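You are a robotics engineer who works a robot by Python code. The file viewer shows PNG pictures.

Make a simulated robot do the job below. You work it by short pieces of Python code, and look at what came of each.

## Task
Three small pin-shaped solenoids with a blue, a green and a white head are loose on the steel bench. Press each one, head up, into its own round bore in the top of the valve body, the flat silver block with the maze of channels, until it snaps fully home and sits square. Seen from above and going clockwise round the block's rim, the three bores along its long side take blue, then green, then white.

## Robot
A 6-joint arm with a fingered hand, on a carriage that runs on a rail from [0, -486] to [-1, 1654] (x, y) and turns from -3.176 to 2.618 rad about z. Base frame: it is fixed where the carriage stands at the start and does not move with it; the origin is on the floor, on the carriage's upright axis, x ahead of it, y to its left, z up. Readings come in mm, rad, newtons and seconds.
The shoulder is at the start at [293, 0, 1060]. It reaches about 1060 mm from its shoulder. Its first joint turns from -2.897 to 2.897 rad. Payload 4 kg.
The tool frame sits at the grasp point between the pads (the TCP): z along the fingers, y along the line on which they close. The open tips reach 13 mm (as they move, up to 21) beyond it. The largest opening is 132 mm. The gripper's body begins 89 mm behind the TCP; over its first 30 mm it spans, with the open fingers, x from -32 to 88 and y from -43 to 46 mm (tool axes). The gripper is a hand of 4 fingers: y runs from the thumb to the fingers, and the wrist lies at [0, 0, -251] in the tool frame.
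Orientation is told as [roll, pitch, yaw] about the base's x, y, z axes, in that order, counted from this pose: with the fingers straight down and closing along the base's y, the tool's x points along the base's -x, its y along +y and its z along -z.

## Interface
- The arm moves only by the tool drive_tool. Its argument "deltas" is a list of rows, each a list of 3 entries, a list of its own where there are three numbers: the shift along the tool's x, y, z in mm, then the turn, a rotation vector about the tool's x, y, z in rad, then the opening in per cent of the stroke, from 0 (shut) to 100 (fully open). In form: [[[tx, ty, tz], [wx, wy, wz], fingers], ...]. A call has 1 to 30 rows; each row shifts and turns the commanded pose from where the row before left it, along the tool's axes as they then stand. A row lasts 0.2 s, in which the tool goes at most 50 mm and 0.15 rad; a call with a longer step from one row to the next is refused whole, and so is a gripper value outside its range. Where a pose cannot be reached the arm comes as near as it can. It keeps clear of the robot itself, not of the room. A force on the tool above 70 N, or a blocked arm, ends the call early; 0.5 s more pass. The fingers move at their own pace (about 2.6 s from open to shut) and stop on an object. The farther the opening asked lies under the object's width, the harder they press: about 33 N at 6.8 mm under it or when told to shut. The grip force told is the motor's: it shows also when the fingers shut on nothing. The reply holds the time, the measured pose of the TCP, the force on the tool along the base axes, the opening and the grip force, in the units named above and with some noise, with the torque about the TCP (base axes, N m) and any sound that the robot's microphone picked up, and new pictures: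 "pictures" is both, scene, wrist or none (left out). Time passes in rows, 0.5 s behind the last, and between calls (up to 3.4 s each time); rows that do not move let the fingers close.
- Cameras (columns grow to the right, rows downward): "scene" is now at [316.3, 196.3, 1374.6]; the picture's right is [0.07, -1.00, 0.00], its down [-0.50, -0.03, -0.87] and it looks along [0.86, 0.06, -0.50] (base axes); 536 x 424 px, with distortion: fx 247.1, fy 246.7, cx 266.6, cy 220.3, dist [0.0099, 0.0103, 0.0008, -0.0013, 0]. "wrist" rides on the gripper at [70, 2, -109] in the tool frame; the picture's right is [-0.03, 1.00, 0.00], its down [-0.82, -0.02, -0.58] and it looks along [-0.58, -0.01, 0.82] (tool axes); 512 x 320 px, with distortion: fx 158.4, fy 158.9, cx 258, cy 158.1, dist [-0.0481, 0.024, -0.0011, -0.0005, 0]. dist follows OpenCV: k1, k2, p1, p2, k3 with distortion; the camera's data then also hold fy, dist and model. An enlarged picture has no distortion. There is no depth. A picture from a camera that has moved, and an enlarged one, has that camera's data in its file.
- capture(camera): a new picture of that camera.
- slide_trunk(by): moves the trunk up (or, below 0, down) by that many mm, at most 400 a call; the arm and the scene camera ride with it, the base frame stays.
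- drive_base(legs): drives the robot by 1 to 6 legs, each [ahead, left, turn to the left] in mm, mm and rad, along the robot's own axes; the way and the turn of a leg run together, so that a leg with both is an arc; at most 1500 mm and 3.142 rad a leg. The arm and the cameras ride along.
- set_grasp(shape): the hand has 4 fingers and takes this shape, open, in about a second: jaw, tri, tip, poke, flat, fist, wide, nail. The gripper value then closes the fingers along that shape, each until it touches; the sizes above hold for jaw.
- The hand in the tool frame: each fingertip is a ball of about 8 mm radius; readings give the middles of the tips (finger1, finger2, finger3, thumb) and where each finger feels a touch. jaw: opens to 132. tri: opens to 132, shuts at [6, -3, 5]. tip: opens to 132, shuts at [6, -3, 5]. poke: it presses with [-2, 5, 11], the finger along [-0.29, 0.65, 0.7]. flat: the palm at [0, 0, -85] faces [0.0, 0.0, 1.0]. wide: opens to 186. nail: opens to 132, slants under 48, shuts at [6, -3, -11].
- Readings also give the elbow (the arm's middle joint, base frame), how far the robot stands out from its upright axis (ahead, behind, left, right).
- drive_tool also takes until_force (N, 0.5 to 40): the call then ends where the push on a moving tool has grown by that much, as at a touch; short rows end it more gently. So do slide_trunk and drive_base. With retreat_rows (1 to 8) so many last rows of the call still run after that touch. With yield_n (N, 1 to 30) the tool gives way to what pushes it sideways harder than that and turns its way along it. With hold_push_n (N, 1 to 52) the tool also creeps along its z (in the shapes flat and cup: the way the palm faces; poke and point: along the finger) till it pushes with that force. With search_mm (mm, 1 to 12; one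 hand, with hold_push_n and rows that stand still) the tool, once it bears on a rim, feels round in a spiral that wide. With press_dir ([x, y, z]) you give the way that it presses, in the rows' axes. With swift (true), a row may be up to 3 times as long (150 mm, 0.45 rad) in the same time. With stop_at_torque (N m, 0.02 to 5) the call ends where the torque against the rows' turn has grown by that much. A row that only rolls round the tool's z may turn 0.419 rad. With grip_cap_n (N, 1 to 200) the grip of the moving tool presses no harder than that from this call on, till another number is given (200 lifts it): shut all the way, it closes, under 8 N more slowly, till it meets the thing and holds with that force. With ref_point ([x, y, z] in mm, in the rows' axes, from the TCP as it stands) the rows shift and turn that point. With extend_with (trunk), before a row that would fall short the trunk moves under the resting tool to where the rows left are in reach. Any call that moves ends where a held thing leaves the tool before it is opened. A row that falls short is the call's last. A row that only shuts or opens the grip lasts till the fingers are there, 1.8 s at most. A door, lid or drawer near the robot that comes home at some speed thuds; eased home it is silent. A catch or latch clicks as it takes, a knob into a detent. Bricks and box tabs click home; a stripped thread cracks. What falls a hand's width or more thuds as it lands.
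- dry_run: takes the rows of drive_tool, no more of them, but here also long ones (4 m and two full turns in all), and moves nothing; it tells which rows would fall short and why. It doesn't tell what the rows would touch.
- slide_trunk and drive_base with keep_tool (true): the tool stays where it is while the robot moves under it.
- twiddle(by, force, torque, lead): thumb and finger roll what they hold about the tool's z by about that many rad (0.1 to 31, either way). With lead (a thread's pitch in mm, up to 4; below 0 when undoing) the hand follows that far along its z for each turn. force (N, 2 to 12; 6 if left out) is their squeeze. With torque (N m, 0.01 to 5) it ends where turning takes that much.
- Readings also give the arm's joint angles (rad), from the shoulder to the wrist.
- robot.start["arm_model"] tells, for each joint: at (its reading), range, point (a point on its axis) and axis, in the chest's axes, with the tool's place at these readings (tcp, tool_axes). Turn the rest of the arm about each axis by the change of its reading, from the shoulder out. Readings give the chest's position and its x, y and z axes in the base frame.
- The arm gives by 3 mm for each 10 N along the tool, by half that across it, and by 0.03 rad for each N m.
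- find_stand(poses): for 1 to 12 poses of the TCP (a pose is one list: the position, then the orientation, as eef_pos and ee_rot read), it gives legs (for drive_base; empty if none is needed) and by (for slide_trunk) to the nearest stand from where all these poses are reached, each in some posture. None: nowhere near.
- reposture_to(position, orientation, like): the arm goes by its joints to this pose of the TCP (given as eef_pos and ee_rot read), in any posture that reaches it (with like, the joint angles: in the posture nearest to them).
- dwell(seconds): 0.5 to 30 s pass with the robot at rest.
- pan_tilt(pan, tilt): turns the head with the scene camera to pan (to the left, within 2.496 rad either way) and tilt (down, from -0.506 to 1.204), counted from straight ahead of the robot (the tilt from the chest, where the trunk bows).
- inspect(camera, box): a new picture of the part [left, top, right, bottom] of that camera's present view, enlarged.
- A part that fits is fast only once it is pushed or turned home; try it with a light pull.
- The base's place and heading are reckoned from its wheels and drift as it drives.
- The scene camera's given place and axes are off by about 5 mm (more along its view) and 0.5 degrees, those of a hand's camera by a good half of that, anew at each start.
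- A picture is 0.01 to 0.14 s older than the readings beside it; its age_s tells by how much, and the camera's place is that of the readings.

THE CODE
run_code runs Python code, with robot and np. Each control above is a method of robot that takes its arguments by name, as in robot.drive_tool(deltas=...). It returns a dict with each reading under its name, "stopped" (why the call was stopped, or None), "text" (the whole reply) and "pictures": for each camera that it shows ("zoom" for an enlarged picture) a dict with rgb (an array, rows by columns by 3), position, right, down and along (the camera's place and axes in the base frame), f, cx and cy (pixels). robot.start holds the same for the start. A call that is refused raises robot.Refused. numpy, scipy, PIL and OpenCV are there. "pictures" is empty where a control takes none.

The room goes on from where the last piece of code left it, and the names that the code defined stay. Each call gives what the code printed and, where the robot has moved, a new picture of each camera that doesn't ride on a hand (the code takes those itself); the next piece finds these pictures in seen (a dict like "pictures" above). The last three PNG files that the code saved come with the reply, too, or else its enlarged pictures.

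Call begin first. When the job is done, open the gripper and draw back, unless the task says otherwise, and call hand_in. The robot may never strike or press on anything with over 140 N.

Request:
begin()

```text
The code runs in /workdir/runs/start0.
t: 0.0
eef_pos: [577.8, 233.1, 1135.2]
ee_rot: [0.001, 0.0, 0.0]
ft_force: [-0.1, 0.1, 0.7]
ft_torque: [0.0, 0.03, 0.04]
grip_width: 131.8
finger_force: 0.0
shape: jaw
fingertips: [[17.7, 74.2, 6.0], [-18.7, 74.5, 5.4], [-18.6, -73.9, 4.9], [18.0, -74.2, 4.8]]
joint angles: [-0.689, -0.086, 0.0, 2.026, 0.0, 1.201, -0.881]
elbow: [298.1, 5.4, 1484.5]
trunk travel left (down, up): [-375.0, 253.0]
robot x, y, heading: [-2.7, 1.3, -0.003]
stands out: [636.0, 300.0, 1884.0, 716.0]
chest position: [292.8, -0.5, 1060.5]
chest axes: [[1.0, 0.0, 0.0], [0.0, 1.0, 0.0], [0.0, 0.0, 1.0]]
head pan, tilt: [0.066, 0.522]
at 0 s; pictures: scene
```

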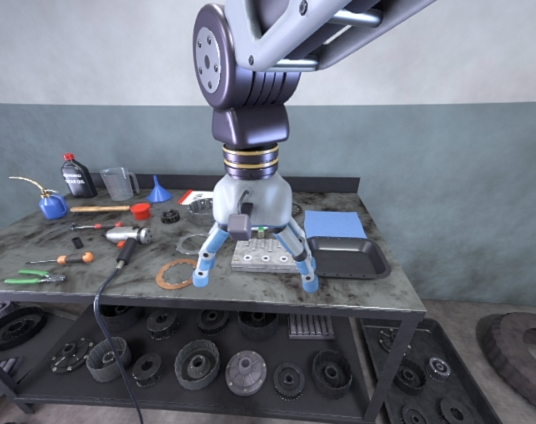

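```python
from PIL import Image
print(robot.start.keys())
print(robot.start['text'])
print(robot.start['arm_model'])
r=robot.capture(camera='wrist')
print(r['text'])
p=r['pictures']['wrist']
print({k:v for k,v in p.items() if k!='rgb'})
Image.fromarray(p['rgb']).resize((1024,640),Image.LANCZOS).save('w.png')
r=robot.inspect(camera='scene',box=[190,180,400,320])
p=r['pictures']['zoom']
print({k:v for k,v in p.items() if k!='rgb'}, p['rgb'].shape)
Image.fromarray(p['rgb']).save('z.png')
```

```text
dict_keys(['stopped', 'text', 't', 'eef_pos', 'ee_rot', 'ft_force', 'ft_torque', 'grip_width', 'finger_force', 'shape', 'fingertips', 'joint angles', 'elbow', 'trunk travel left (down, up)', 'robot x, y, heading', 'stands out', 'chest position', 'chest axes', 'head pan, tilt', 'pictures', 'arm_model'])
t: 0.0
eef_pos: [577.8, 233.1, 1135.2]
ee_rot: [0.001, 0.0, 0.0]
ft_force: [-0.1, 0.1, 0.7]
ft_torque: [0.0, 0.03, 0.04]
grip_width: 131.8
finger_force: 0.0
shape: jaw
fingertips: [[17.7, 74.2, 6.0], [-18.7, 74.5, 5.4], [-18.6, -73.9, 4.9], [18.0, -74.2, 4.8]]
joint angles: [-0.689, -0.086, 0.0, 2.026, 0.0, 1.201, -0.881]
elbow: [298.1, 5.4, 1484.5]
trunk travel left (down, up): [-375.0, 253.0]
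robot x, y, heading: [-2.7, 1.3, -0.003]
stands out: [636.0, 300.0, 1884.0, 716.0]
chest position: [292.8, -0.5, 1060.5]
chest axes: [[1.0, 0.0, 0.0], [0.0, 1.0, 0.0], [0.0, 0.0, 1.0]]
head pan, tilt: [0.066, 0.522]
{'at': [-0.68906, -0.08482, 0.0, 2.0265, -0.00017, 1.19991, -0.88174], 'range': [[-2.86234, 2.86234], [-1.46608, 2.05949], [0.0, 0.0], [0.03491, 2.56563], [-2.86234, 2.86234], [-2.00713, 2.00713], [-3.00197, 3.00197]], 'point': [[0.0, 0.0, -162.5], [0.0, 0.0, 0.0], [-8.3, -6.8, 126.7], [3.1, 2.5, 425.9], [100.8, 83.1, 419.6], [284.8, 234.6, 326.9], [284.8, 234.6, 256.9]], 'axis': [[0.0, 0.0, -1.0], [-0.6358, 0.7719, 0.0], [0.0, 0.0, 0.0], [-0.6358, 0.7719, 0.0], [0.7194, 0.5926, -0.3624], [-0.6358, 0.7718, -0.0001], [0.0, -0.0001, -1.0]], 'slides': [False, False, False, False, False, False, False], 'tcp': [284.8, 234.6, 75.6], 'tool_axes': [[-1.0, 0.0, 0.0], [0.0, 1.0, -0.0001], [0.0, -0.0001, -1.0]]}
taken
{'position': array([ 507.3,  238.3, 1244.6]), 'right': array([ 0.0256,  0.9997, -0.0014]), 'down': array([ 0.8158, -0.0201,  0.578 ]), 'along': array([ 0.5778, -0.0159, -0.816 ]), 'f': 158.4, 'cx': 258.0, 'cy': 158.1, 'fy': 158.9, 'dist': array([-0.0481,  0.024 , -0.0011, -0.0005,  0.    ]), 'model': 'radial', 'age_s': 0.054}
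{'position': array([ 316.3,  196.3, 1374.6]), 'right': array([ 0.067 , -0.9978,  0.    ]), 'down': array([-0.4977, -0.0334, -0.8667]), 'along': array([ 0.8647,  0.0581, -0.4989]), 'f': 632.0, 'cx': 195.3, 'cy': 134.8, 'age_s': 0.05} (421, 536, 3)
at 0 s; pictures: w.png, z.png
```

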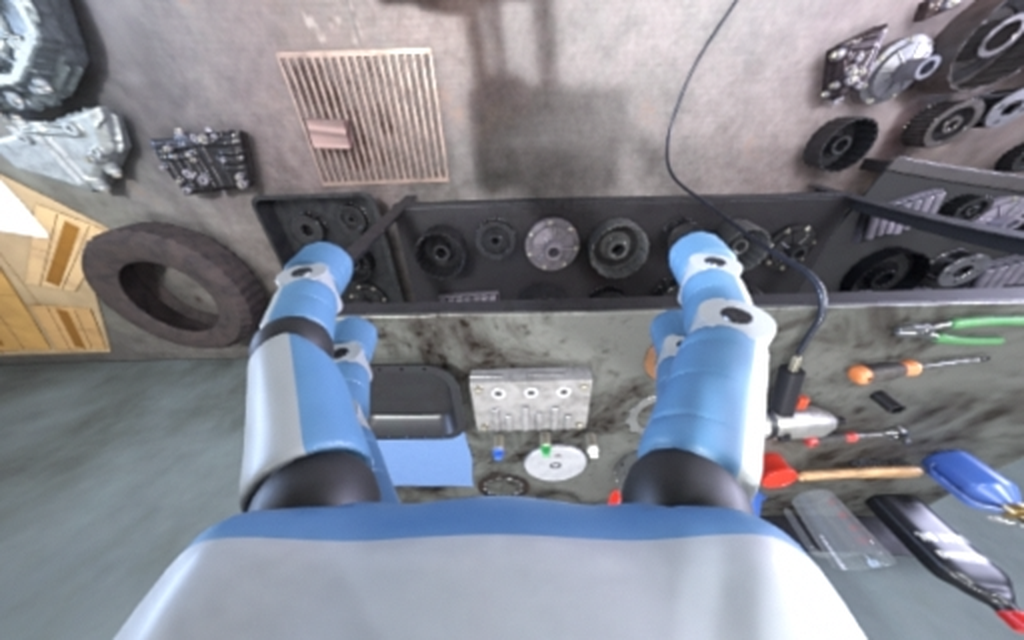

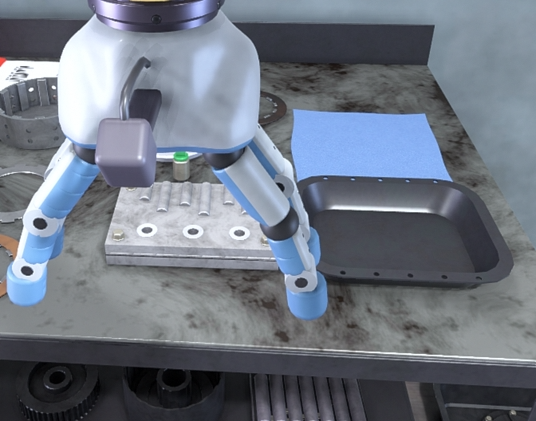

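```python
import cv2
from scipy.spatial.transform import Rotation as Rot
R0=np.diag([-1.,1.,-1.])
def Rof(rpy): return Rot.from_euler('xyz',rpy).as_matrix()@R0
def ray(p,u,v):
    fx=p['f']; fy=p.get('fy',fx)
    K=np.array([[fx,0,p['cx']],[0,fy,p['cy']],[0,0,1.]])
    d=p.get('dist',None)
    if d is not None:
        xy=cv2.undistortPoints(np.array([[[u,v]]],float),K,np.array(d,float))[0,0]
    else: xy=np.array([(u-p['cx'])/fx,(v-p['cy'])/fy])
    w=xy[0]*np.array(p['right'])+xy[1]*np.array(p['down'])+np.array(p['along'])
    return np.array(p['position'],float), w/np.linalg.norm(w)
def proj(p,X):
    X=np.array(X,float)-p['position']
    c=np.array([X@p['right'],X@p['down'],X@p['along']])
    fx=p['f']; fy=p.get('fy',fx)
    K=np.array([[fx,0,p['cx']],[0,fy,p['cy']],[0,0,1.]])
    d=p.get('dist',np.zeros(5))
    return cv2.projectPoints(c[None],np.zeros(3),np.zeros(3),K,np.array(d,float))[0][0,0]
def onz(p,u,v,z):
    o,w=ray(p,u,v); return o+w*(z-o[2])/w[2]
def tri(obs):
    A=np.zeros((3,3));b=np.zeros(3);rs=[]
    for p,u,v in obs:
        o,w=ray(p,u,v);M=np.eye(3)-np.outer(w,w);A+=M;b+=M@o;rs.append((o,M))
    X=np.linalg.solve(A,b)
    return X,[round(float(np.linalg.norm(M@(X-o))),2) for o,M in rs]
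def save(p,name,s=1):
    im=Image.fromarray(p['rgb'])
    if s!=1: im=im.resize((int(im.width*s),int(im.height*s)),Image.LANCZOS)
    im.save(name)
def zoom(cam,box,name=None,s=1):
    p=robot.inspect(camera=cam,box=[int(b) for b in box])['pictures']['zoom']
    if name: save(p,name,s)
    return p
zs0=p
zw0=zoom('wrist',[225,170,310,250],'zw.png')
print({k:v for k,v in zw0.items() if k!='rgb'},zw0['rgb'].shape)
zs0=zoom('scene',[225,215,305,280],'zs.png')
print({k:v for k,v in zs0.items() if k!='rgb'},zs0['rgb'].shape)
```

```text
{'position': array([ 507.3,  238.3, 1244.6]), 'right': array([ 0.0256,  0.9997, -0.0014]), 'down': array([ 0.8158, -0.0201,  0.578 ]), 'along': array([ 0.5778, -0.0159, -0.816 ]), 'f': 621.0, 'cx': 217.7, 'cy': -46.5, 'age_s': 0.054} (320, 512, 3)
{'position': array([ 316.3,  196.3, 1374.6]), 'right': array([ 0.067 , -0.9978,  0.    ]), 'down': array([-0.4977, -0.0334, -0.8667]), 'along': array([ 0.8647,  0.0581, -0.4989]), 'f': 1600.7, 'cx': 278.1, 'cy': 34.4, 'age_s': 0.05} (421, 536, 3)
at 0 s; pictures: zw.png, zs.png
```

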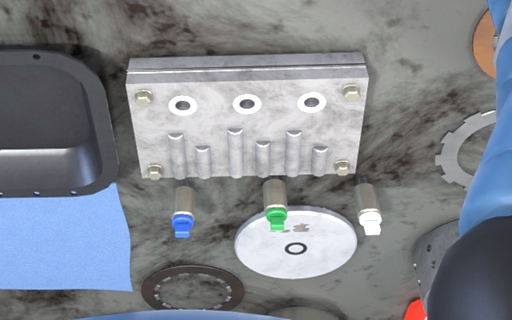

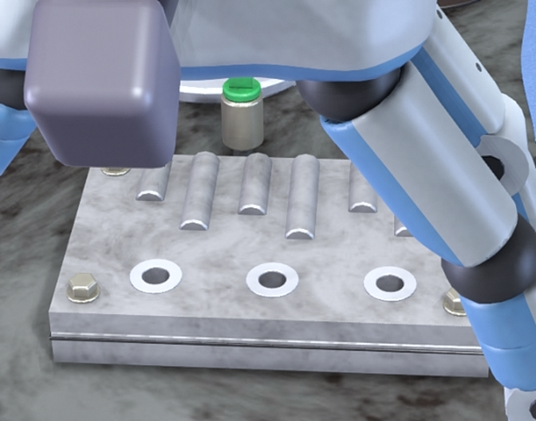

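```python
for a,b in [((183,105),(390,284)),((247,103),(272,280)),((311,102),(156,275)),((277,222),(242,88)),((351,92),(83,284))]:
    print(tri([(zw0,*a),(zs0,*b)]))
```

```text
(array([1017.68003332,  184.71621004,  806.75415494]), [5.92, 5.92])
(array([970.92299265, 248.83157727, 844.88665161]), [6.42, 6.42])
(array([846.02439432, 289.13564843, 949.44939003]), [5.56, 5.56])
(array([1584.13213268,  317.7090192 ,  587.51136176]), [3.94, 3.94])
(array([ 774.47967904,  302.53096763, 1003.11185059]), [3.86, 3.86])
at 0 s; pictures: none, as the robot has not moved
```

```python
S={'r':robot.start,'g':100}
def upd(r):
    if 'eef_pos' in r: S['r']=r
    return r
def pos(): return np.array(S['r']['eef_pos'],float)
def rot(): return Rof(S['r']['ee_rot'])
def brief(r):
    print('t',r['t'],'pos',r['eef_pos'],'rot',r['ee_rot'],'F',r['ft_force'],'T',r['ft_torque'],'w',r['grip_width'],'ff',r['finger_force'],'stop',r['stopped'])
def rows_to(P,R=None,g=None,step=40,astep=0.12,p0=None,Rs=None):
    p0=pos() if p0 is None else p0
    Rs=rot() if Rs is None else Rs
    P=np.array(P,float)
    if R is None: R=Rs
    if g is None: g=S['g']
    rv=Rot.from_matrix(Rs.T@R).as_rotvec()
    n=int(max(1,np.ceil(np.linalg.norm(P-p0)/step),np.ceil(np.linalg.norm(rv)/astep)))
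    rows=[];Rc=Rs.copy()
    for i in range(n):
        d=Rc.T@((P-p0)/n)
        rows.append([d.tolist(),(rv/n).tolist(),float(g)])
        Rc=Rc@Rot.from_rotvec(rv/n).as_matrix()
    return rows
def go(P,R=None,g=None,step=40,astep=0.12,verbose=True,**kw):
    rows=rows_to(P,R,g,step,astep)
    if g is not None: S['g']=g
    r=upd(robot.drive_tool(deltas=rows,**kw))
    if verbose: brief(r)
    return r
r=go(pos()+[0,-170,0],R0)
print(r['text'])
w1=robot.capture(camera='wrist')['pictures']['wrist'];save(w1,'w.png',2)
zs1=zoom('scene',[215,200,325,285],'zs.png',1.5)
```

```text
t 1.5 pos [579.8, 64.7, 1135.7] rot [0.003, 0.001, 0.0] F [-1.4, -0.2, -0.7] T [-0.01, -0.02, 0.0] w 131.8 ff 0.1 stop None
t: 1.5
eef_pos: [579.8, 64.7, 1135.7]
ee_rot: [0.003, 0.001, 0.0]
ft_force: [-1.4, -0.2, -0.7]
ft_torque: [-0.01, -0.02, 0.0]
grip_width: 131.8
finger_force: 0.1
shape: jaw
fingertips: [[17.7, 74.2, 6.0], [-18.7, 74.5, 5.4], [-18.6, -73.9, 4.9], [18.0, -74.2, 4.8]]
joint angles: [-0.22, -0.269, 0.0, 2.192, 0.003, 1.218, -1.353]
elbow: [218.8, -17.0, 1478.6]
joints allow a turn about the tool's z of: [4.363, -1.571]
trunk travel left (down, up): [-375.0, 253.0]
robot x, y, heading: [-2.7, 1.3, -0.003]
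stands out: [629.0, 300.0, 1884.0, 716.0]
chest position: [292.8, -0.4, 1060.5]
chest axes: [[1.0, 0.0001, -0.0001], [-0.0001, 1.0, 0.0], [0.0001, 0.0, 1.0]]
head pan, tilt: [0.066, 0.522]
at 2 s; pictures: scene, w.png, zs.png
```

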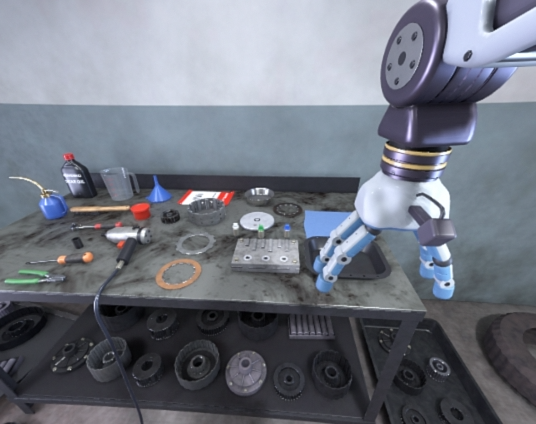

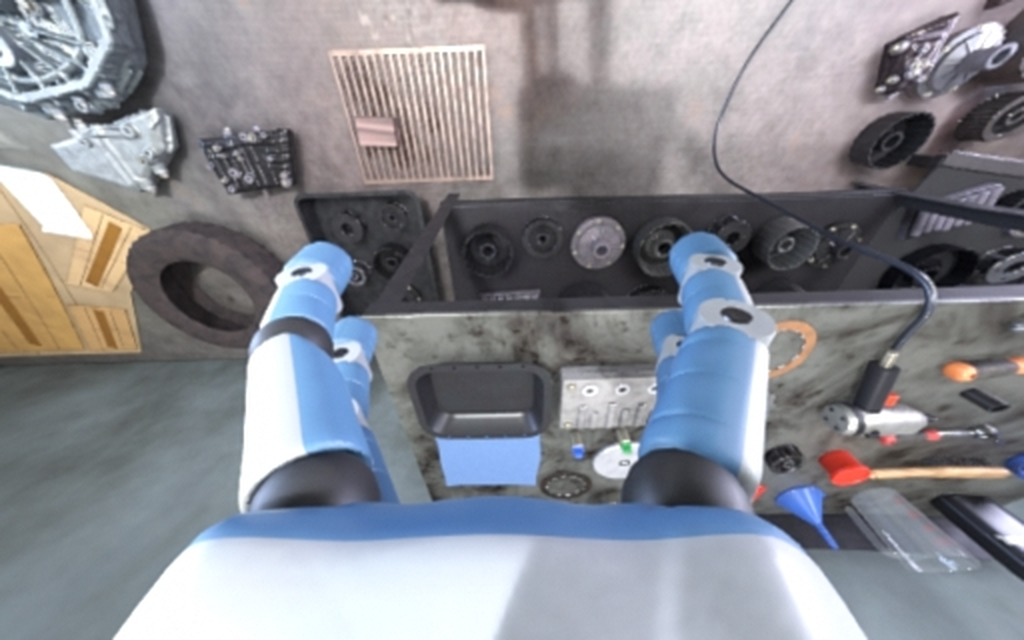

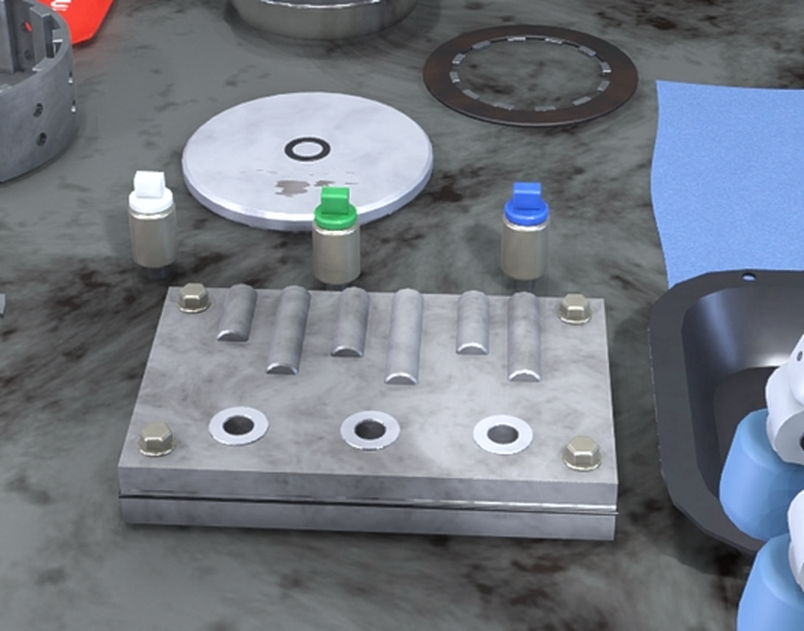

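```python
zw1=zoom('wrist',[260,170,345,250],'zw.png',2)
print({k:v for k,v in zw1.items() if k!='rgb'})
save(zw0,'zw0.png',2)
```

```text
{'position': array([ 510. ,   68.1, 1244.8]), 'right': array([0.0233, 0.9997, 0.0047]), 'down': array([ 0.8158, -0.0217,  0.578 ]), 'along': array([ 0.578 , -0.0097, -0.816 ]), 'f': 617.3, 'cx': 78.4, 'cy': -46.3, 'age_s': 0.054}
at 2 s; pictures: zw.png, zw0.png
```

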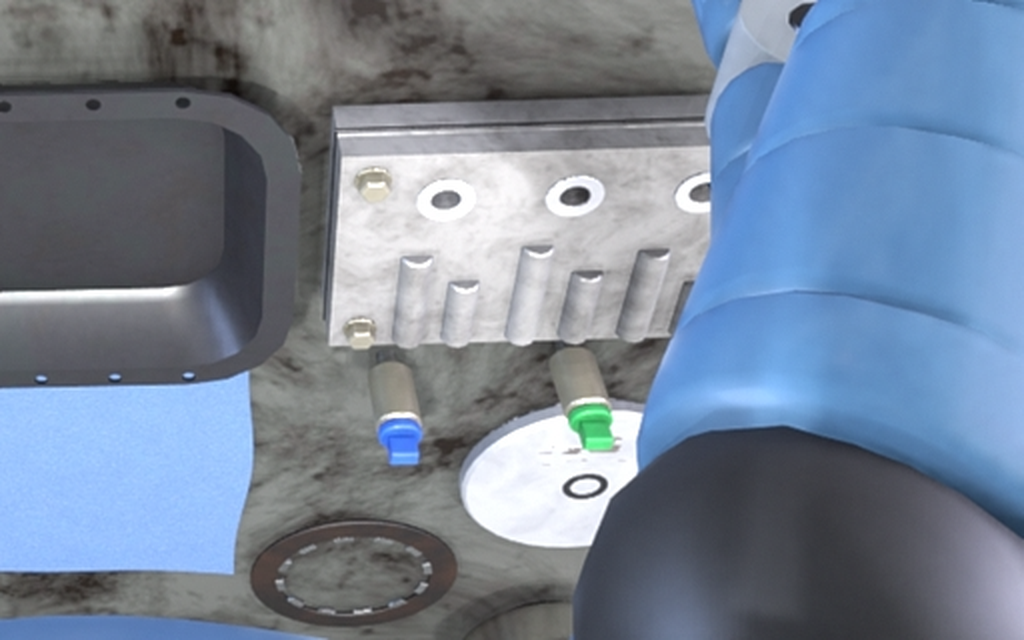

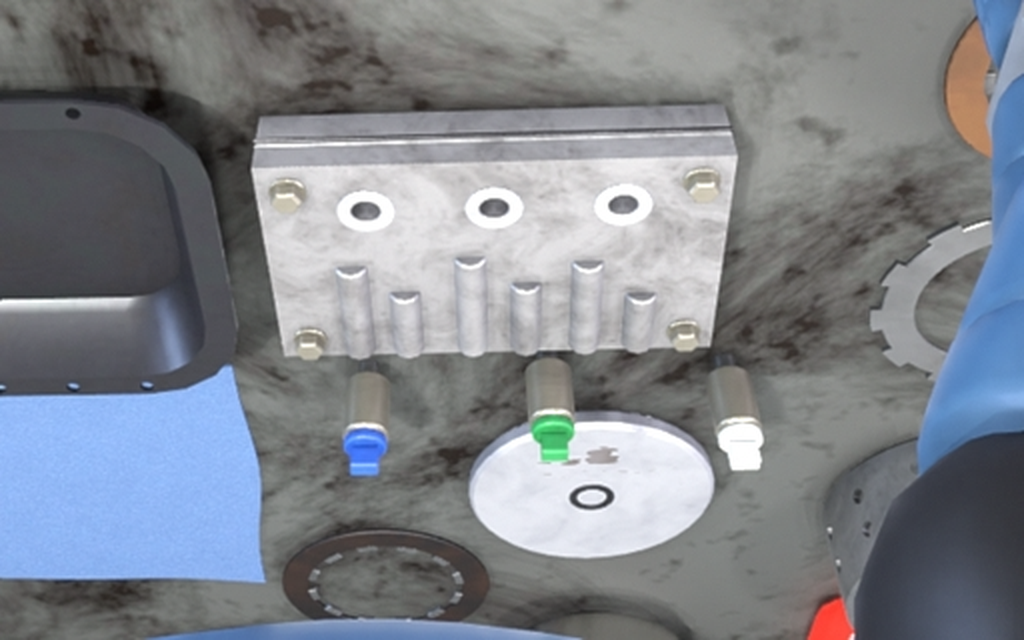

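```python
np.set_printoptions(precision=2,suppress=True)
pts={'boreB':((365,211),(446,200),(503,434)),'boreG':((494,208),(575,196),(370,429)),
'boltNR':((286,196),(373,185),(582,450)),'topB':((365,470),(404,459),(527,186)),'topG':((554,455),(598,443),(335,191)),
'disc':((591,497),(585,486),(307,149)),'cornerNRbottom':((259,117),(333,106),(613,540)),'cornerNRtop':((252,166),(341,156),(619,485))}
for k,(a,b,c) in pts.items():
    o=[(zw0,a[0]/2,a[1]/2),(zw1,b[0]/2,b[1]/2)]
    print(k,tri(o),tri(o+[(zs1,c[0]/1.5,c[1]/1.5)]))
```

```text
boreB (array([954.51, 193.67, 856.4 ]), [0.36, 0.36]) (array([943.  , 189.29, 868.87]), [6.06, 1.67, 7.38])
boreG (array([954.42, 253.49, 855.77]), [0.22, 0.22]) (array([940.7 , 247.19, 870.25]), [6.17, 1.65, 6.97])
boltNR (array([940.88, 158.48, 858.66]), [0.34, 0.34]) (array([930.95, 155.13, 870.55]), [6.0, 2.11, 7.75])
topB (array([1123.18,  185.14,  884.18]), [0.12, 0.12]) (array([1109.25,  180.44,  895.28]), [6.56, 2.97, 9.23])
topG (array([1109.  ,  283.54,  885.64]), [0.11, 0.11]) (array([1091.41,  276.15,  899.1 ]), [6.52, 2.46, 8.24])
disc (array([1236.94,  313.48,  836.71]), [0.1, 0.1]) (array([1212.09,  304.09,  853.54]), [7.18, 2.48, 8.82])
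cornerNRbottom (array([925.47, 143.63, 823.27]), [0.24, 0.24]) (array([915.87, 140.49, 835.34]), [5.84, 1.82, 7.43])
cornerNRtop (array([927.24, 143.74, 853.01]), [0.55, 0.55]) (array([917.44, 140.33, 864.59]), [6.27, 1.86, 8.0])
at 2 s; pictures: none, as the robot has not moved
```

```python
for pitch in [0,-0.1,-0.2,-0.3,-0.4]:
    for P in ([1120,185,865],[1110,283,865],[1120,385,865]):
        try:
            r=robot.find_stand(poses=[P+[0,pitch,0],[954,254,890,0,pitch,0]])
            print(pitch,P,r['text'])
        except Exception as e: print(pitch,P,e)
print(Rof([0,-0.3,0]))
```

```text
0 [1120, 185, 865] legs: None
by: None
0 [1110, 283, 865] legs: None
by: None
0 [1120, 385, 865] legs: None
by: None
-0.1 [1120, 185, 865] legs: None
by: None
-0.1 [1110, 283, 865] legs: None
by: None
-0.1 [1120, 385, 865] legs: None
by: None
-0.2 [1120, 185, 865] legs: None
by: None
-0.2 [1110, 283, 865] legs: [[-0.1, 225.3, 0.0]]
by: -100.0
-0.2 [1120, 385, 865] legs: None
by: None
-0.3 [1120, 185, 865] legs: [[0.0, 75.3, 0.0]]
by: -100.0
-0.3 [1110, 283, 865] legs: [[0.0, 150.0, 0.0]]
by: -100.0
-0.3 [1120, 385, 865] legs: [[-0.1, 225.3, 0.0]]
by: -100.0
-0.4 [1120, 185, 865] legs: [[0.0, 75.3, 0.0]]
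by: -100.0
-0.4 [1110, 283, 865] legs: [[0.0, 150.0, 0.0]]
by: -100.0
-0.4 [1120, 385, 865] legs: [[-0.1, 225.3, 0.0]]
by: -100.0
[[-0.96  0.    0.3 ]
 [ 0.    1.    0.  ]
 [-0.3   0.   -0.96]]
at 2 s; pictures: scene
```

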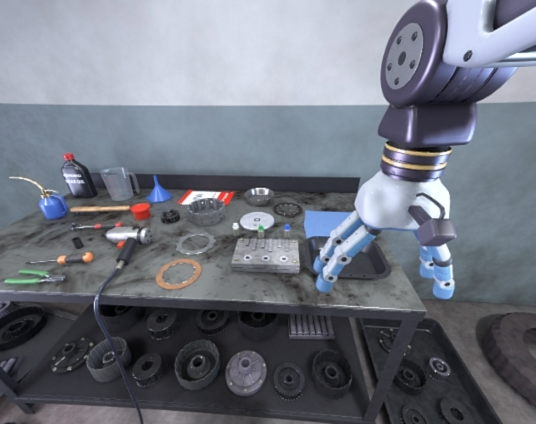

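```python
def grip(g,n=1,**kw):
    S['g']=g
    return upd(robot.drive_tool(deltas=[[[0,0,0],[0,0,0],g]]*n,**kw))
ims=[]
for sh in ['jaw','tri','tip']:
    r=upd(robot.set_grasp(shape=sh))
    print(sh,r['fingertips'],r['grip_width'])
    for g in [40,20,10]:
        r=grip(g,2)
        print('  ',g,r['fingertips'],r['grip_width'],r['finger_force'],r['t'])
        if g==20:
            a=robot.capture(camera='wrist')['pictures']['wrist']['rgb']
            b=zoom('scene',[310,160,480,320])['rgb']
            b=np.array(Image.fromarray(b).resize((407,320)))
            ims.append(np.hstack([a,b]))
Image.fromarray(np.vstack(ims)).save('shapes.png')
```

```text
jaw [[17.7, 74.2, 6.0], [-18.7, 74.5, 5.4], [-18.6, -73.9, 4.9], [18.0, -74.2, 4.8]] 131.8
   40 [[18.0, 34.2, 4.4], [-18.2, 33.9, 5.3], [-18.2, -34.5, 4.9], [17.4, -34.2, 5.3]] 51.6 0.0 4.9
   20 [[18.6, 21.3, 5.1], [-18.6, 20.2, 5.9], [-17.4, -21.3, 5.4], [17.9, -21.3, 5.9]] 27.4 0.2 6.2
   10 [[17.3, 14.0, 5.2], [-17.8, 14.4, 5.2], [-17.9, -15.1, 4.6], [17.8, -13.8, 4.8]] 13.0 0.0 7.8
tri [[18.2, 72.5, 5.4], [-18.0, 72.2, 6.1], [-17.8, -72.0, 5.7], [18.3, -72.9, 6.1]] 123.3
   40 [[17.9, 33.1, 4.4], [-17.3, 34.3, 5.5], [-17.8, -34.1, 4.5], [17.9, -33.7, 5.3]] 51.9 0.1 11.2
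   20 [[17.4, 19.7, 3.9], [-18.1, 19.3, 5.1], [-18.1, -19.9, 4.6], [18.0, -19.9, 5.0]] 26.2 0.0 12.3
   10 [[18.1, 14.4, 4.6], [-18.3, 13.4, 4.1], [-18.1, -13.5, 4.7], [18.0, -13.9, 4.8]] 12.6 0.1 13.6
tip [[18.4, 73.1, 4.9], [-17.6, 73.3, 6.0], [-17.0, -72.3, 5.9], [17.9, -73.0, 6.5]] 125.4
   40 [[18.2, 32.4, 5.2], [-18.6, 33.7, 4.8], [-18.2, -34.3, 5.4], [17.9, -35.2, 5.3]] 52.3 0.1 16.9
   20 [[18.1, 20.6, 3.8], [-18.0, 21.4, 5.1], [-18.7, -20.7, 4.6], [17.6, -20.9, 4.7]] 26.1 0.1 18.1
   10 [[18.0, 13.9, 4.4], [-17.9, 14.1, 5.2], [-17.6, -13.5, 4.9], [18.5, -14.1, 5.0]] 12.9 0.0 19.4
at 19 s; pictures: scene, shapes.png
```

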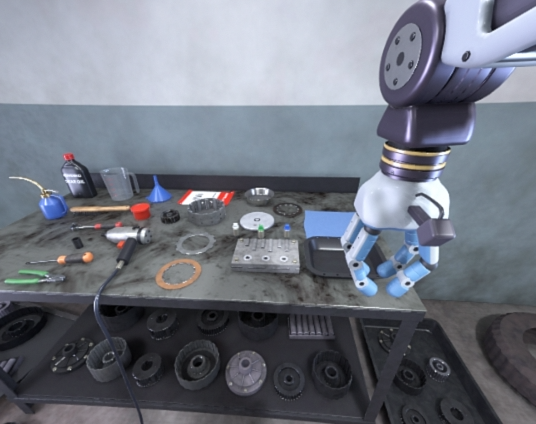

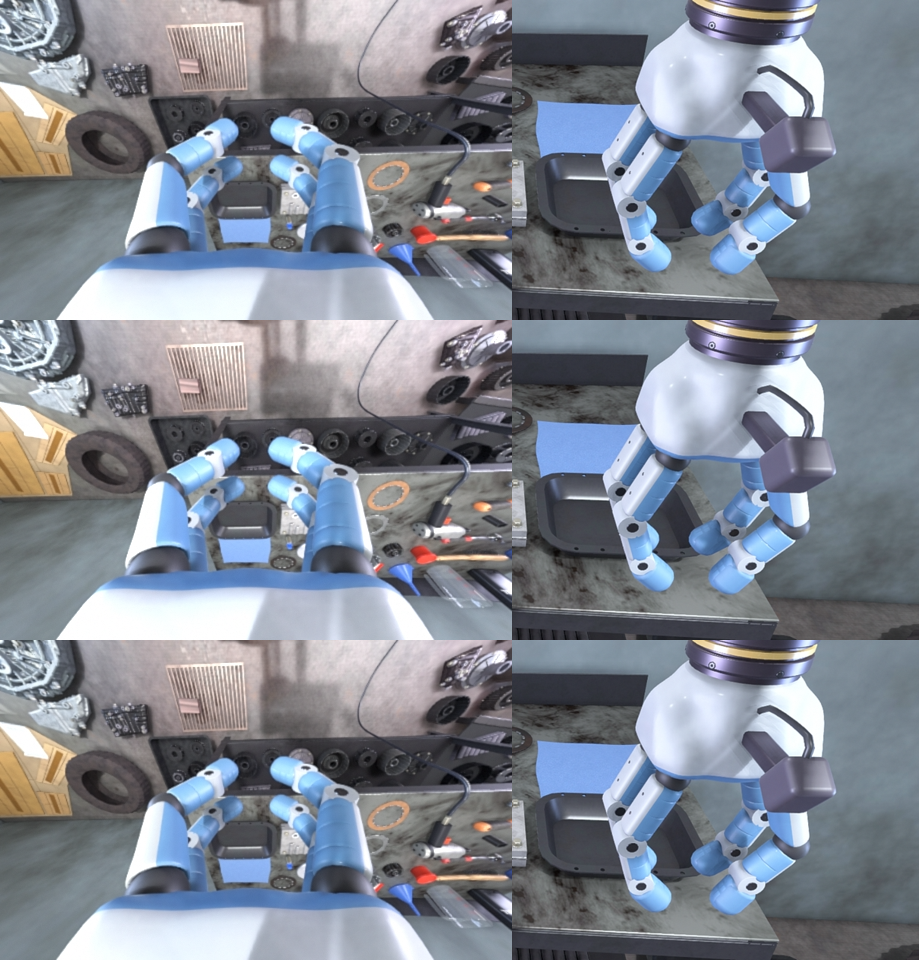

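```python
r=grip(0,2);print('tip0',r['fingertips'],r['grip_width'],r['finger_force'])
r=upd(robot.set_grasp(shape='nail'))
for g in [30,20,10,0]:
    r=grip(g,2);print('nail',g,r['fingertips'],r['grip_width'],r['finger_force'])
ims=[]
def both():
    a=robot.capture(camera='wrist')['pictures']['wrist']['rgb']
    b=zoom('scene',[310,160,480,320])['rgb']
    b=np.array(Image.fromarray(b).resize((407,320)))
    ims.append(np.hstack([a,b]))
both()
r=upd(robot.set_grasp(shape='poke'));print('poke',r['fingertips'],r['grip_width']);both()
r=upd(robot.set_grasp(shape='jaw'))
r=grip(0,3);print('jaw0',r['fingertips'],r['grip_width'],r['finger_force']);both()
r=grip(60,2)
Image.fromarray(np.vstack(ims)).save('shapes.png')
r=upd(robot.drive_base(legs=[[0,275,0]]));print(r['text'])
```

```text
tip0 [[17.2, 5.5, 4.5], [-17.7, 3.9, 3.7], [-17.5, -4.1, 4.1], [17.4, -3.1, 4.0]] 0.0 32.8
nail 30 [[18.0, 26.5, -10.9], [-18.2, 27.3, -10.9], [-17.7, -26.7, -11.7], [18.6, -28.0, -11.2]] 38.2 0.2
nail 20 [[17.7, 19.1, -10.9], [-17.3, 20.3, -10.8], [-18.4, -19.8, -10.5], [18.1, -20.3, -10.8]] 24.9 0.0
nail 10 [[17.4, 11.3, -11.6], [-17.2, 11.1, -12.3], [-18.2, -11.2, -11.7], [17.5, -13.0, -10.8]] 9.8 0.1
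nail 0 [[17.9, 4.7, -11.8], [-18.2, 4.9, -11.6], [-17.4, -4.6, -11.9], [17.8, -4.1, -12.0]] 0.0 33.3
poke [[17.9, 10.3, -32.4], [-18.1, 10.0, -31.2], [-17.6, -10.0, -28.9], [0.7, 2.1, 4.4]] 0.0
jaw0 [[17.4, 3.7, 4.8], [-17.9, 5.3, 4.9], [-18.3, -3.7, 5.1], [18.7, -5.8, 3.9]] 0.0 33.0
t: 39.7
eef_pos: [578.1, 343.4, 1135.2]
ee_rot: [-0.002, 0.0, -0.001]
ft_force: [-0.1, -0.3, -0.9]
ft_torque: [0.0, -0.03, 0.04]
grip_width: 78.4
finger_force: 0.1
shape: jaw
fingertips: [[18.0, 46.7, 5.2], [-17.7, 46.8, 4.5], [-17.7, -47.3, 4.5], [17.6, -47.8, 5.8]]
joint angles: [-0.225, -0.267, 0.0, 2.19, -0.002, 1.218, -1.346]
elbow: [219.4, 264.2, 1482.6]
trunk travel left (down, up): [-375.0, 253.0]
robot x, y, heading: [0.2, 277.4, -0.0]
stands out: [629.0, 300.0, 1605.0, 995.0]
chest position: [293.9, 279.1, 1059.0]
chest axes: [[1.0, -0.0014, 0.0], [0.0014, 1.0, -0.0002], [0.0, 0.0002, 1.0]]
head pan, tilt: [0.068, 0.522]
at 40 s; pictures: scene, shapes.png
```

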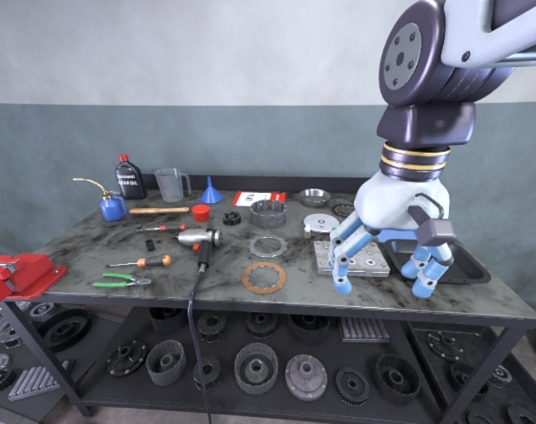

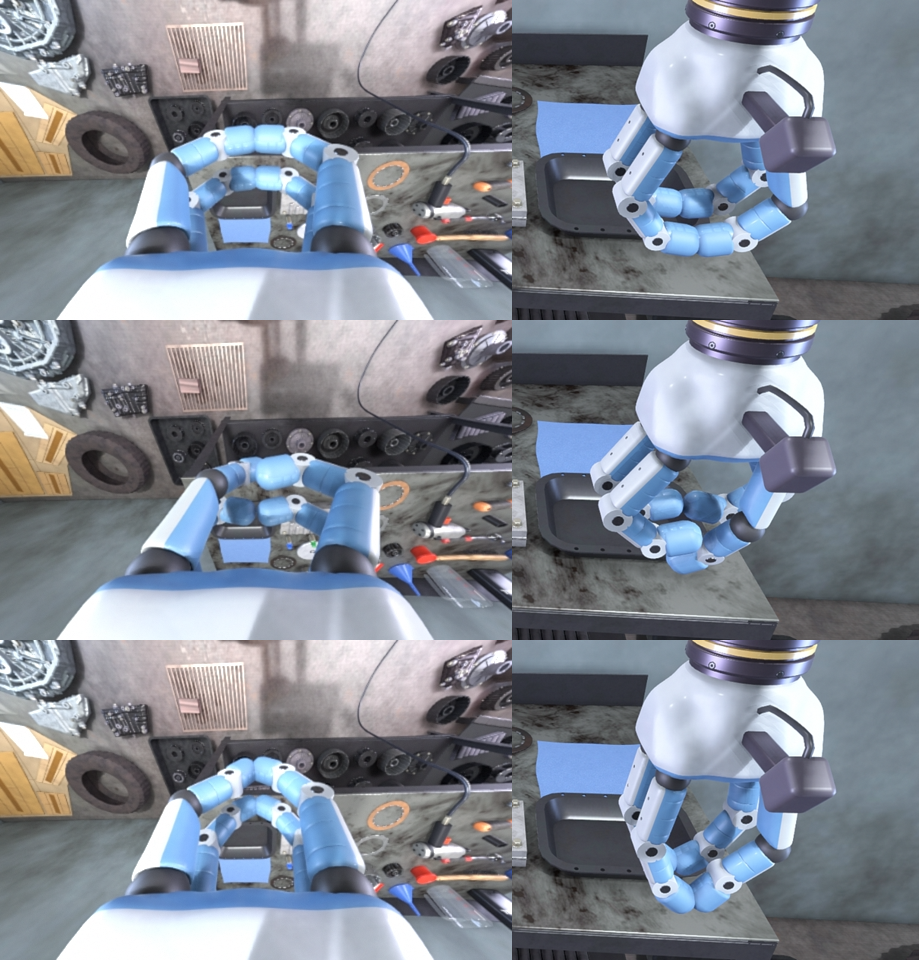

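```python
r=upd(robot.pan_tilt(pan=-0.3,tilt=0.62))
r=go([900,254,1000],R0,100,step=35)
print(r['joint angles'],r['chest position'])
w=robot.capture(camera='wrist')['pictures']['wrist'];save(w,'w.png',2)
def zat(cam,X,half,name=None,s=1,full=None):
    p=full or robot.capture(camera=cam)['pictures'][cam]
    u,v=proj(p,X);H,W=p['rgb'].shape[:2]
    hw=half;hh=half*H/W
    u=np.clip(u,hw,W-hw);v=np.clip(v,hh,H-hh)
    return zoom(cam,[round(u-hw),round(v-hh),round(u+hw),round(v+hh)],name,s)
z=zat('wrist',[1020,254,860],85,'zw.png',2,w)
```

```text
t 43.6 pos [903.0, 252.6, 1002.9] rot [-0.001, 0.003, -0.002] F [0.1, -0.5, -0.7] T [0.03, 0.01, 0.02] w 131.9 ff 0.1 stop None
[0.042, 0.565, 0.0, 1.497, 0.0, 1.082, -1.614] [293.9, 278.9, 1059.1]
at 44 s; pictures: scene, w.png, zw.png
```

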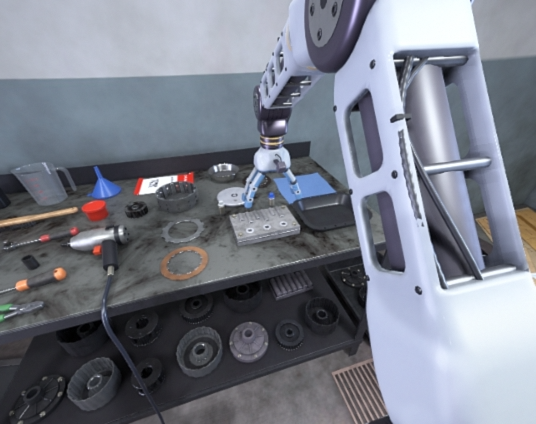

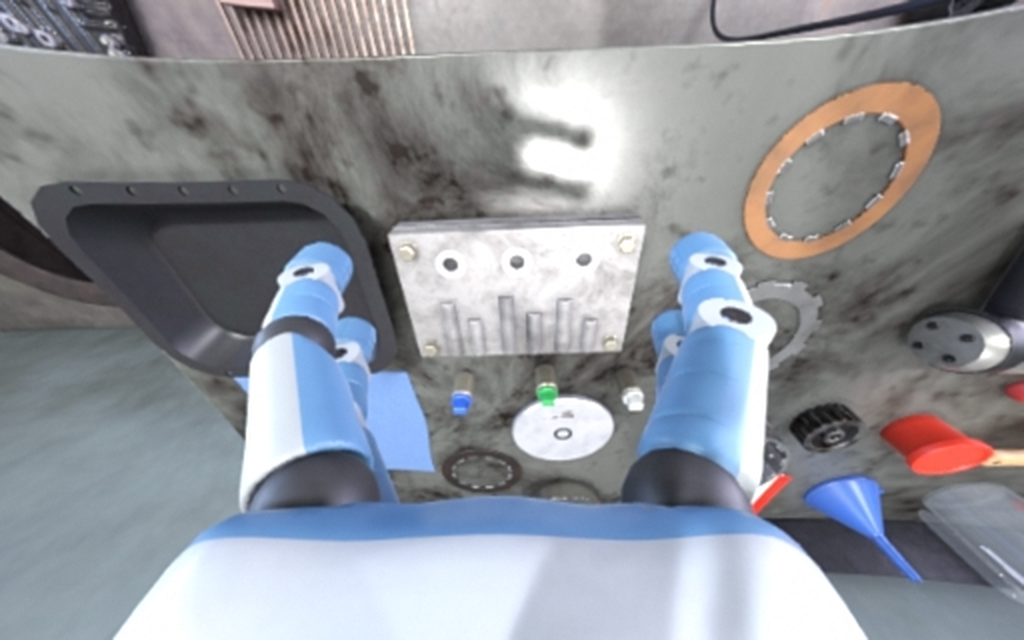

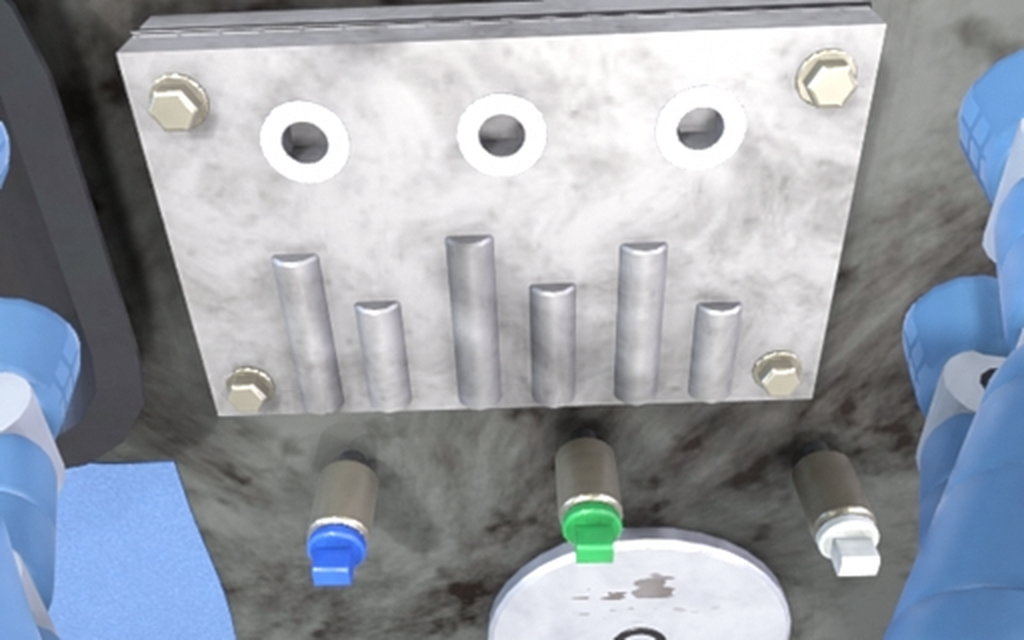

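```python
for i in range(4):
    r=robot.capture(camera='wrist');p=r['pictures']['wrist'];print(p['position'],p['right']*1000,p['along']*1000,[k for k in r])
for i in range(3):
    r=upd(robot.dwell(seconds=0.5));brief(r);print(r['joint angles'])
    p=robot.capture(camera='wrist')['pictures']['wrist'];print(p['position'],p['right']*1000,p['along']*1000)
    p=zoom('wrist',[200,100,285,153]);print(p['position'],p['right']*1000,p['along']*1000,p['f'])
    Rt=rot();print('  cam in tool',Rt.T@(p['position']-pos()),Rt.T@p['right'],Rt.T@p['along'])
```

```text
[ 832.7  254.8 1112.5] [ 26.1 999.7   1.1] [ 573.9  -14.1 -818.8] ['stopped', 'text', 'taken', 'pictures']
[ 832.7  254.8 1112.5] [ 26.1 999.7   1.1] [ 573.9  -14.1 -818.8] ['stopped', 'text', 'taken', 'pictures']
[ 832.7  254.8 1112.5] [ 26.1 999.7   1.1] [ 573.9  -14.1 -818.8] ['stopped', 'text', 'taken', 'pictures']
[ 832.7  254.8 1112.5] [ 26.1 999.7   1.1] [ 573.9  -14.1 -818.8] ['stopped', 'text', 'taken', 'pictures']
t 44.1 pos [902.8, 252.7, 1003.0] rot [0.0, 0.001, -0.001] F [-0.9, -0.1, -0.4] T [0.01, -0.02, 0.02] w 131.9 ff 0.0 stop None
[0.042, 0.562, 0.0, 1.503, 0.0, 1.077, -1.613]
[ 833.8  255.2 1110.6] [ 27.5 999.6  -0.5] [ 577.   -16.2 -816.6]
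[ 833.8  255.2 1110.6] [ 27.5 999.6  -0.5] [ 577.   -16.2 -816.6] 945.4
  cam in tool [  69.11    2.43 -107.53] [-0.03  1.    0.  ] [-0.58 -0.02  0.82]
t 44.6 pos [902.7, 252.8, 1003.0] rot [0.0, 0.001, -0.001] F [0.1, 0.4, 0.5] T [-0.02, 0.01, -0.01] w 131.9 ff 0.1 stop None
[0.042, 0.562, 0.0, 1.503, 0.0, 1.077, -1.613]
[ 833.7  255.2 1110.7] [ 27.6 999.6  -0.4] [ 577.1  -16.2 -816.5]
[ 833.7  255.2 1110.7] [ 27.6 999.6  -0.4] [ 577.1  -16.2 -816.5] 945.4
  cam in tool [  69.11    2.33 -107.63] [-0.03  1.    0.  ] [-0.58 -0.02  0.82]
t 45.1 pos [902.7, 252.8, 1003.0] rot [0.0, 0.001, -0.001] F [0.2, 0.3, 0.5] T [0.0, 0.0, -0.01] w 131.9 ff 0.1 stop None
[0.042, 0.562, 0.0, 1.503, 0.0, 1.077, -1.613]
[ 833.7  255.2 1110.7] [ 27.6 999.6  -0.4] [ 577.1  -16.2 -816.5]
[ 833.7  255.2 1110.7] [ 27.6 999.6  -0.4] [ 577.1  -16.2 -816.5] 945.4
  cam in tool [  69.11    2.33 -107.63] [-0.03  1.    0.  ] [-0.58 -0.02  0.82]
at 45 s; pictures: scene, 075_zoom.png, 078_zoom.png, 081_zoom.png
```

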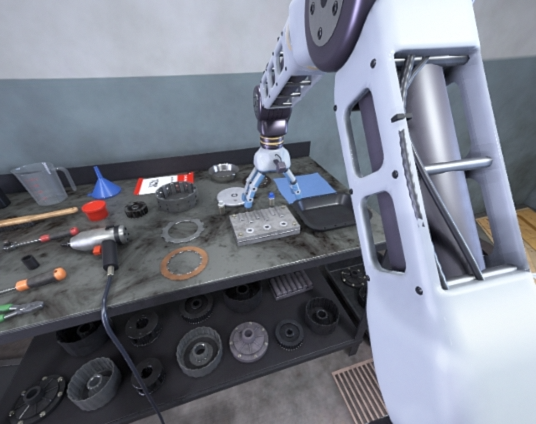

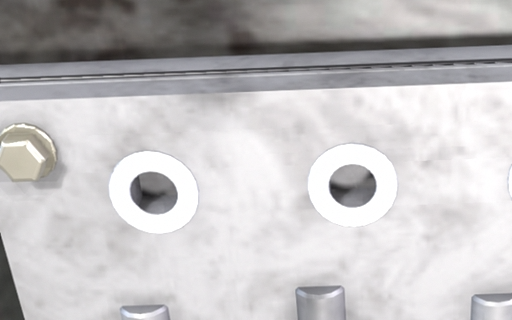

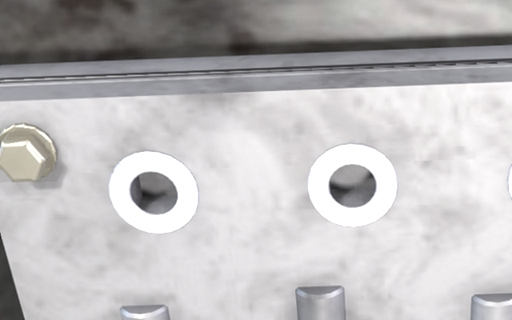

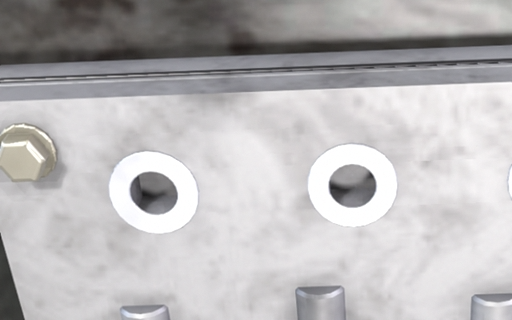

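```python
G={'bB':np.array([954.5,193.7,856.]),'bG':np.array([954.4,253.5,856.]),'bW':np.array([954.,313.5,856.]),
   'sB':np.array([1123,185,865.]),'sG':np.array([1109,283.5,865.]),'sW':np.array([1120,380,865.])}
views=[]
def take(keys,half=43):
    r=upd(robot.dwell(seconds=0.7))
    w=robot.capture(camera='wrist')['pictures']['wrist']
    v={'r':{k:r[k] for k in r if k not in('pictures','text')},'full':w}
    for k in keys:
        u,vv=proj(w,G[k])
        if 15<u<497 and 10<vv<250: v[k]=zat('wrist',G[k],half,full=w)
    views.append(v);return v
def sheet(vs,keys,name,sc=0.5):
    W,H=int(512*sc),int(320*sc)
    im=Image.new('RGB',(W*len(keys),H*len(vs)))
    for i,v in enumerate(vs):
        for j,k in enumerate(keys):
            if k in v: im.paste(Image.fromarray(v[k]['rgb']).resize((W,H),Image.LANCZOS),(j*W,i*H))
    im.save(name)
K6=['bB','bG','bW','sB','sG','sW']
take(K6)
for P,rpy in [([900,254,960],[0,0,0]),([1000,254,970],[0,0,0]),([1000,200,975],[0,0,0.6]),([1000,320,975],[0,0,-0.6]),([930,254,975],[0,-0.25,0])]:
    go(P,Rof(rpy),100,step=30,astep=0.1);take(K6)
sheet(views,K6,'sheet.png')
```

```text
t 46.6 pos [901.1, 253.6, 958.1] rot [0.0, 0.001, -0.001] F [1.2, 0.0, -1.1] T [0.0, -0.02, 0.0] w 131.9 ff 0.0 stop None
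t 48.6 pos [997.3, 254.8, 969.6] rot [0.0, 0.002, -0.001] F [0.0, 0.2, 0.6] T [0.02, 0.03, 0.0] w 131.9 ff 0.0 stop None
t 51.1 pos [1001.2, 200.2, 974.8] rot [-0.003, -0.007, 0.607] F [0.1, -0.1, 0.6] T [0.04, 0.01, 0.01] w 131.9 ff 0.1 stop None
t 54.8 pos [1000.4, 321.0, 974.3] rot [-0.007, 0.001, -0.6] F [0.3, 0.1, 0.5] T [0.0, -0.01, -0.01] w 131.9 ff 0.1 stop None
t 57.3 pos [929.6, 254.7, 974.3] rot [0.0, -0.253, -0.002] F [0.6, 0.3, -0.1] T [0.04, -0.01, 0.01] w 131.9 ff 0.1 stop None
at 58 s; pictures: scene, sheet.png
```

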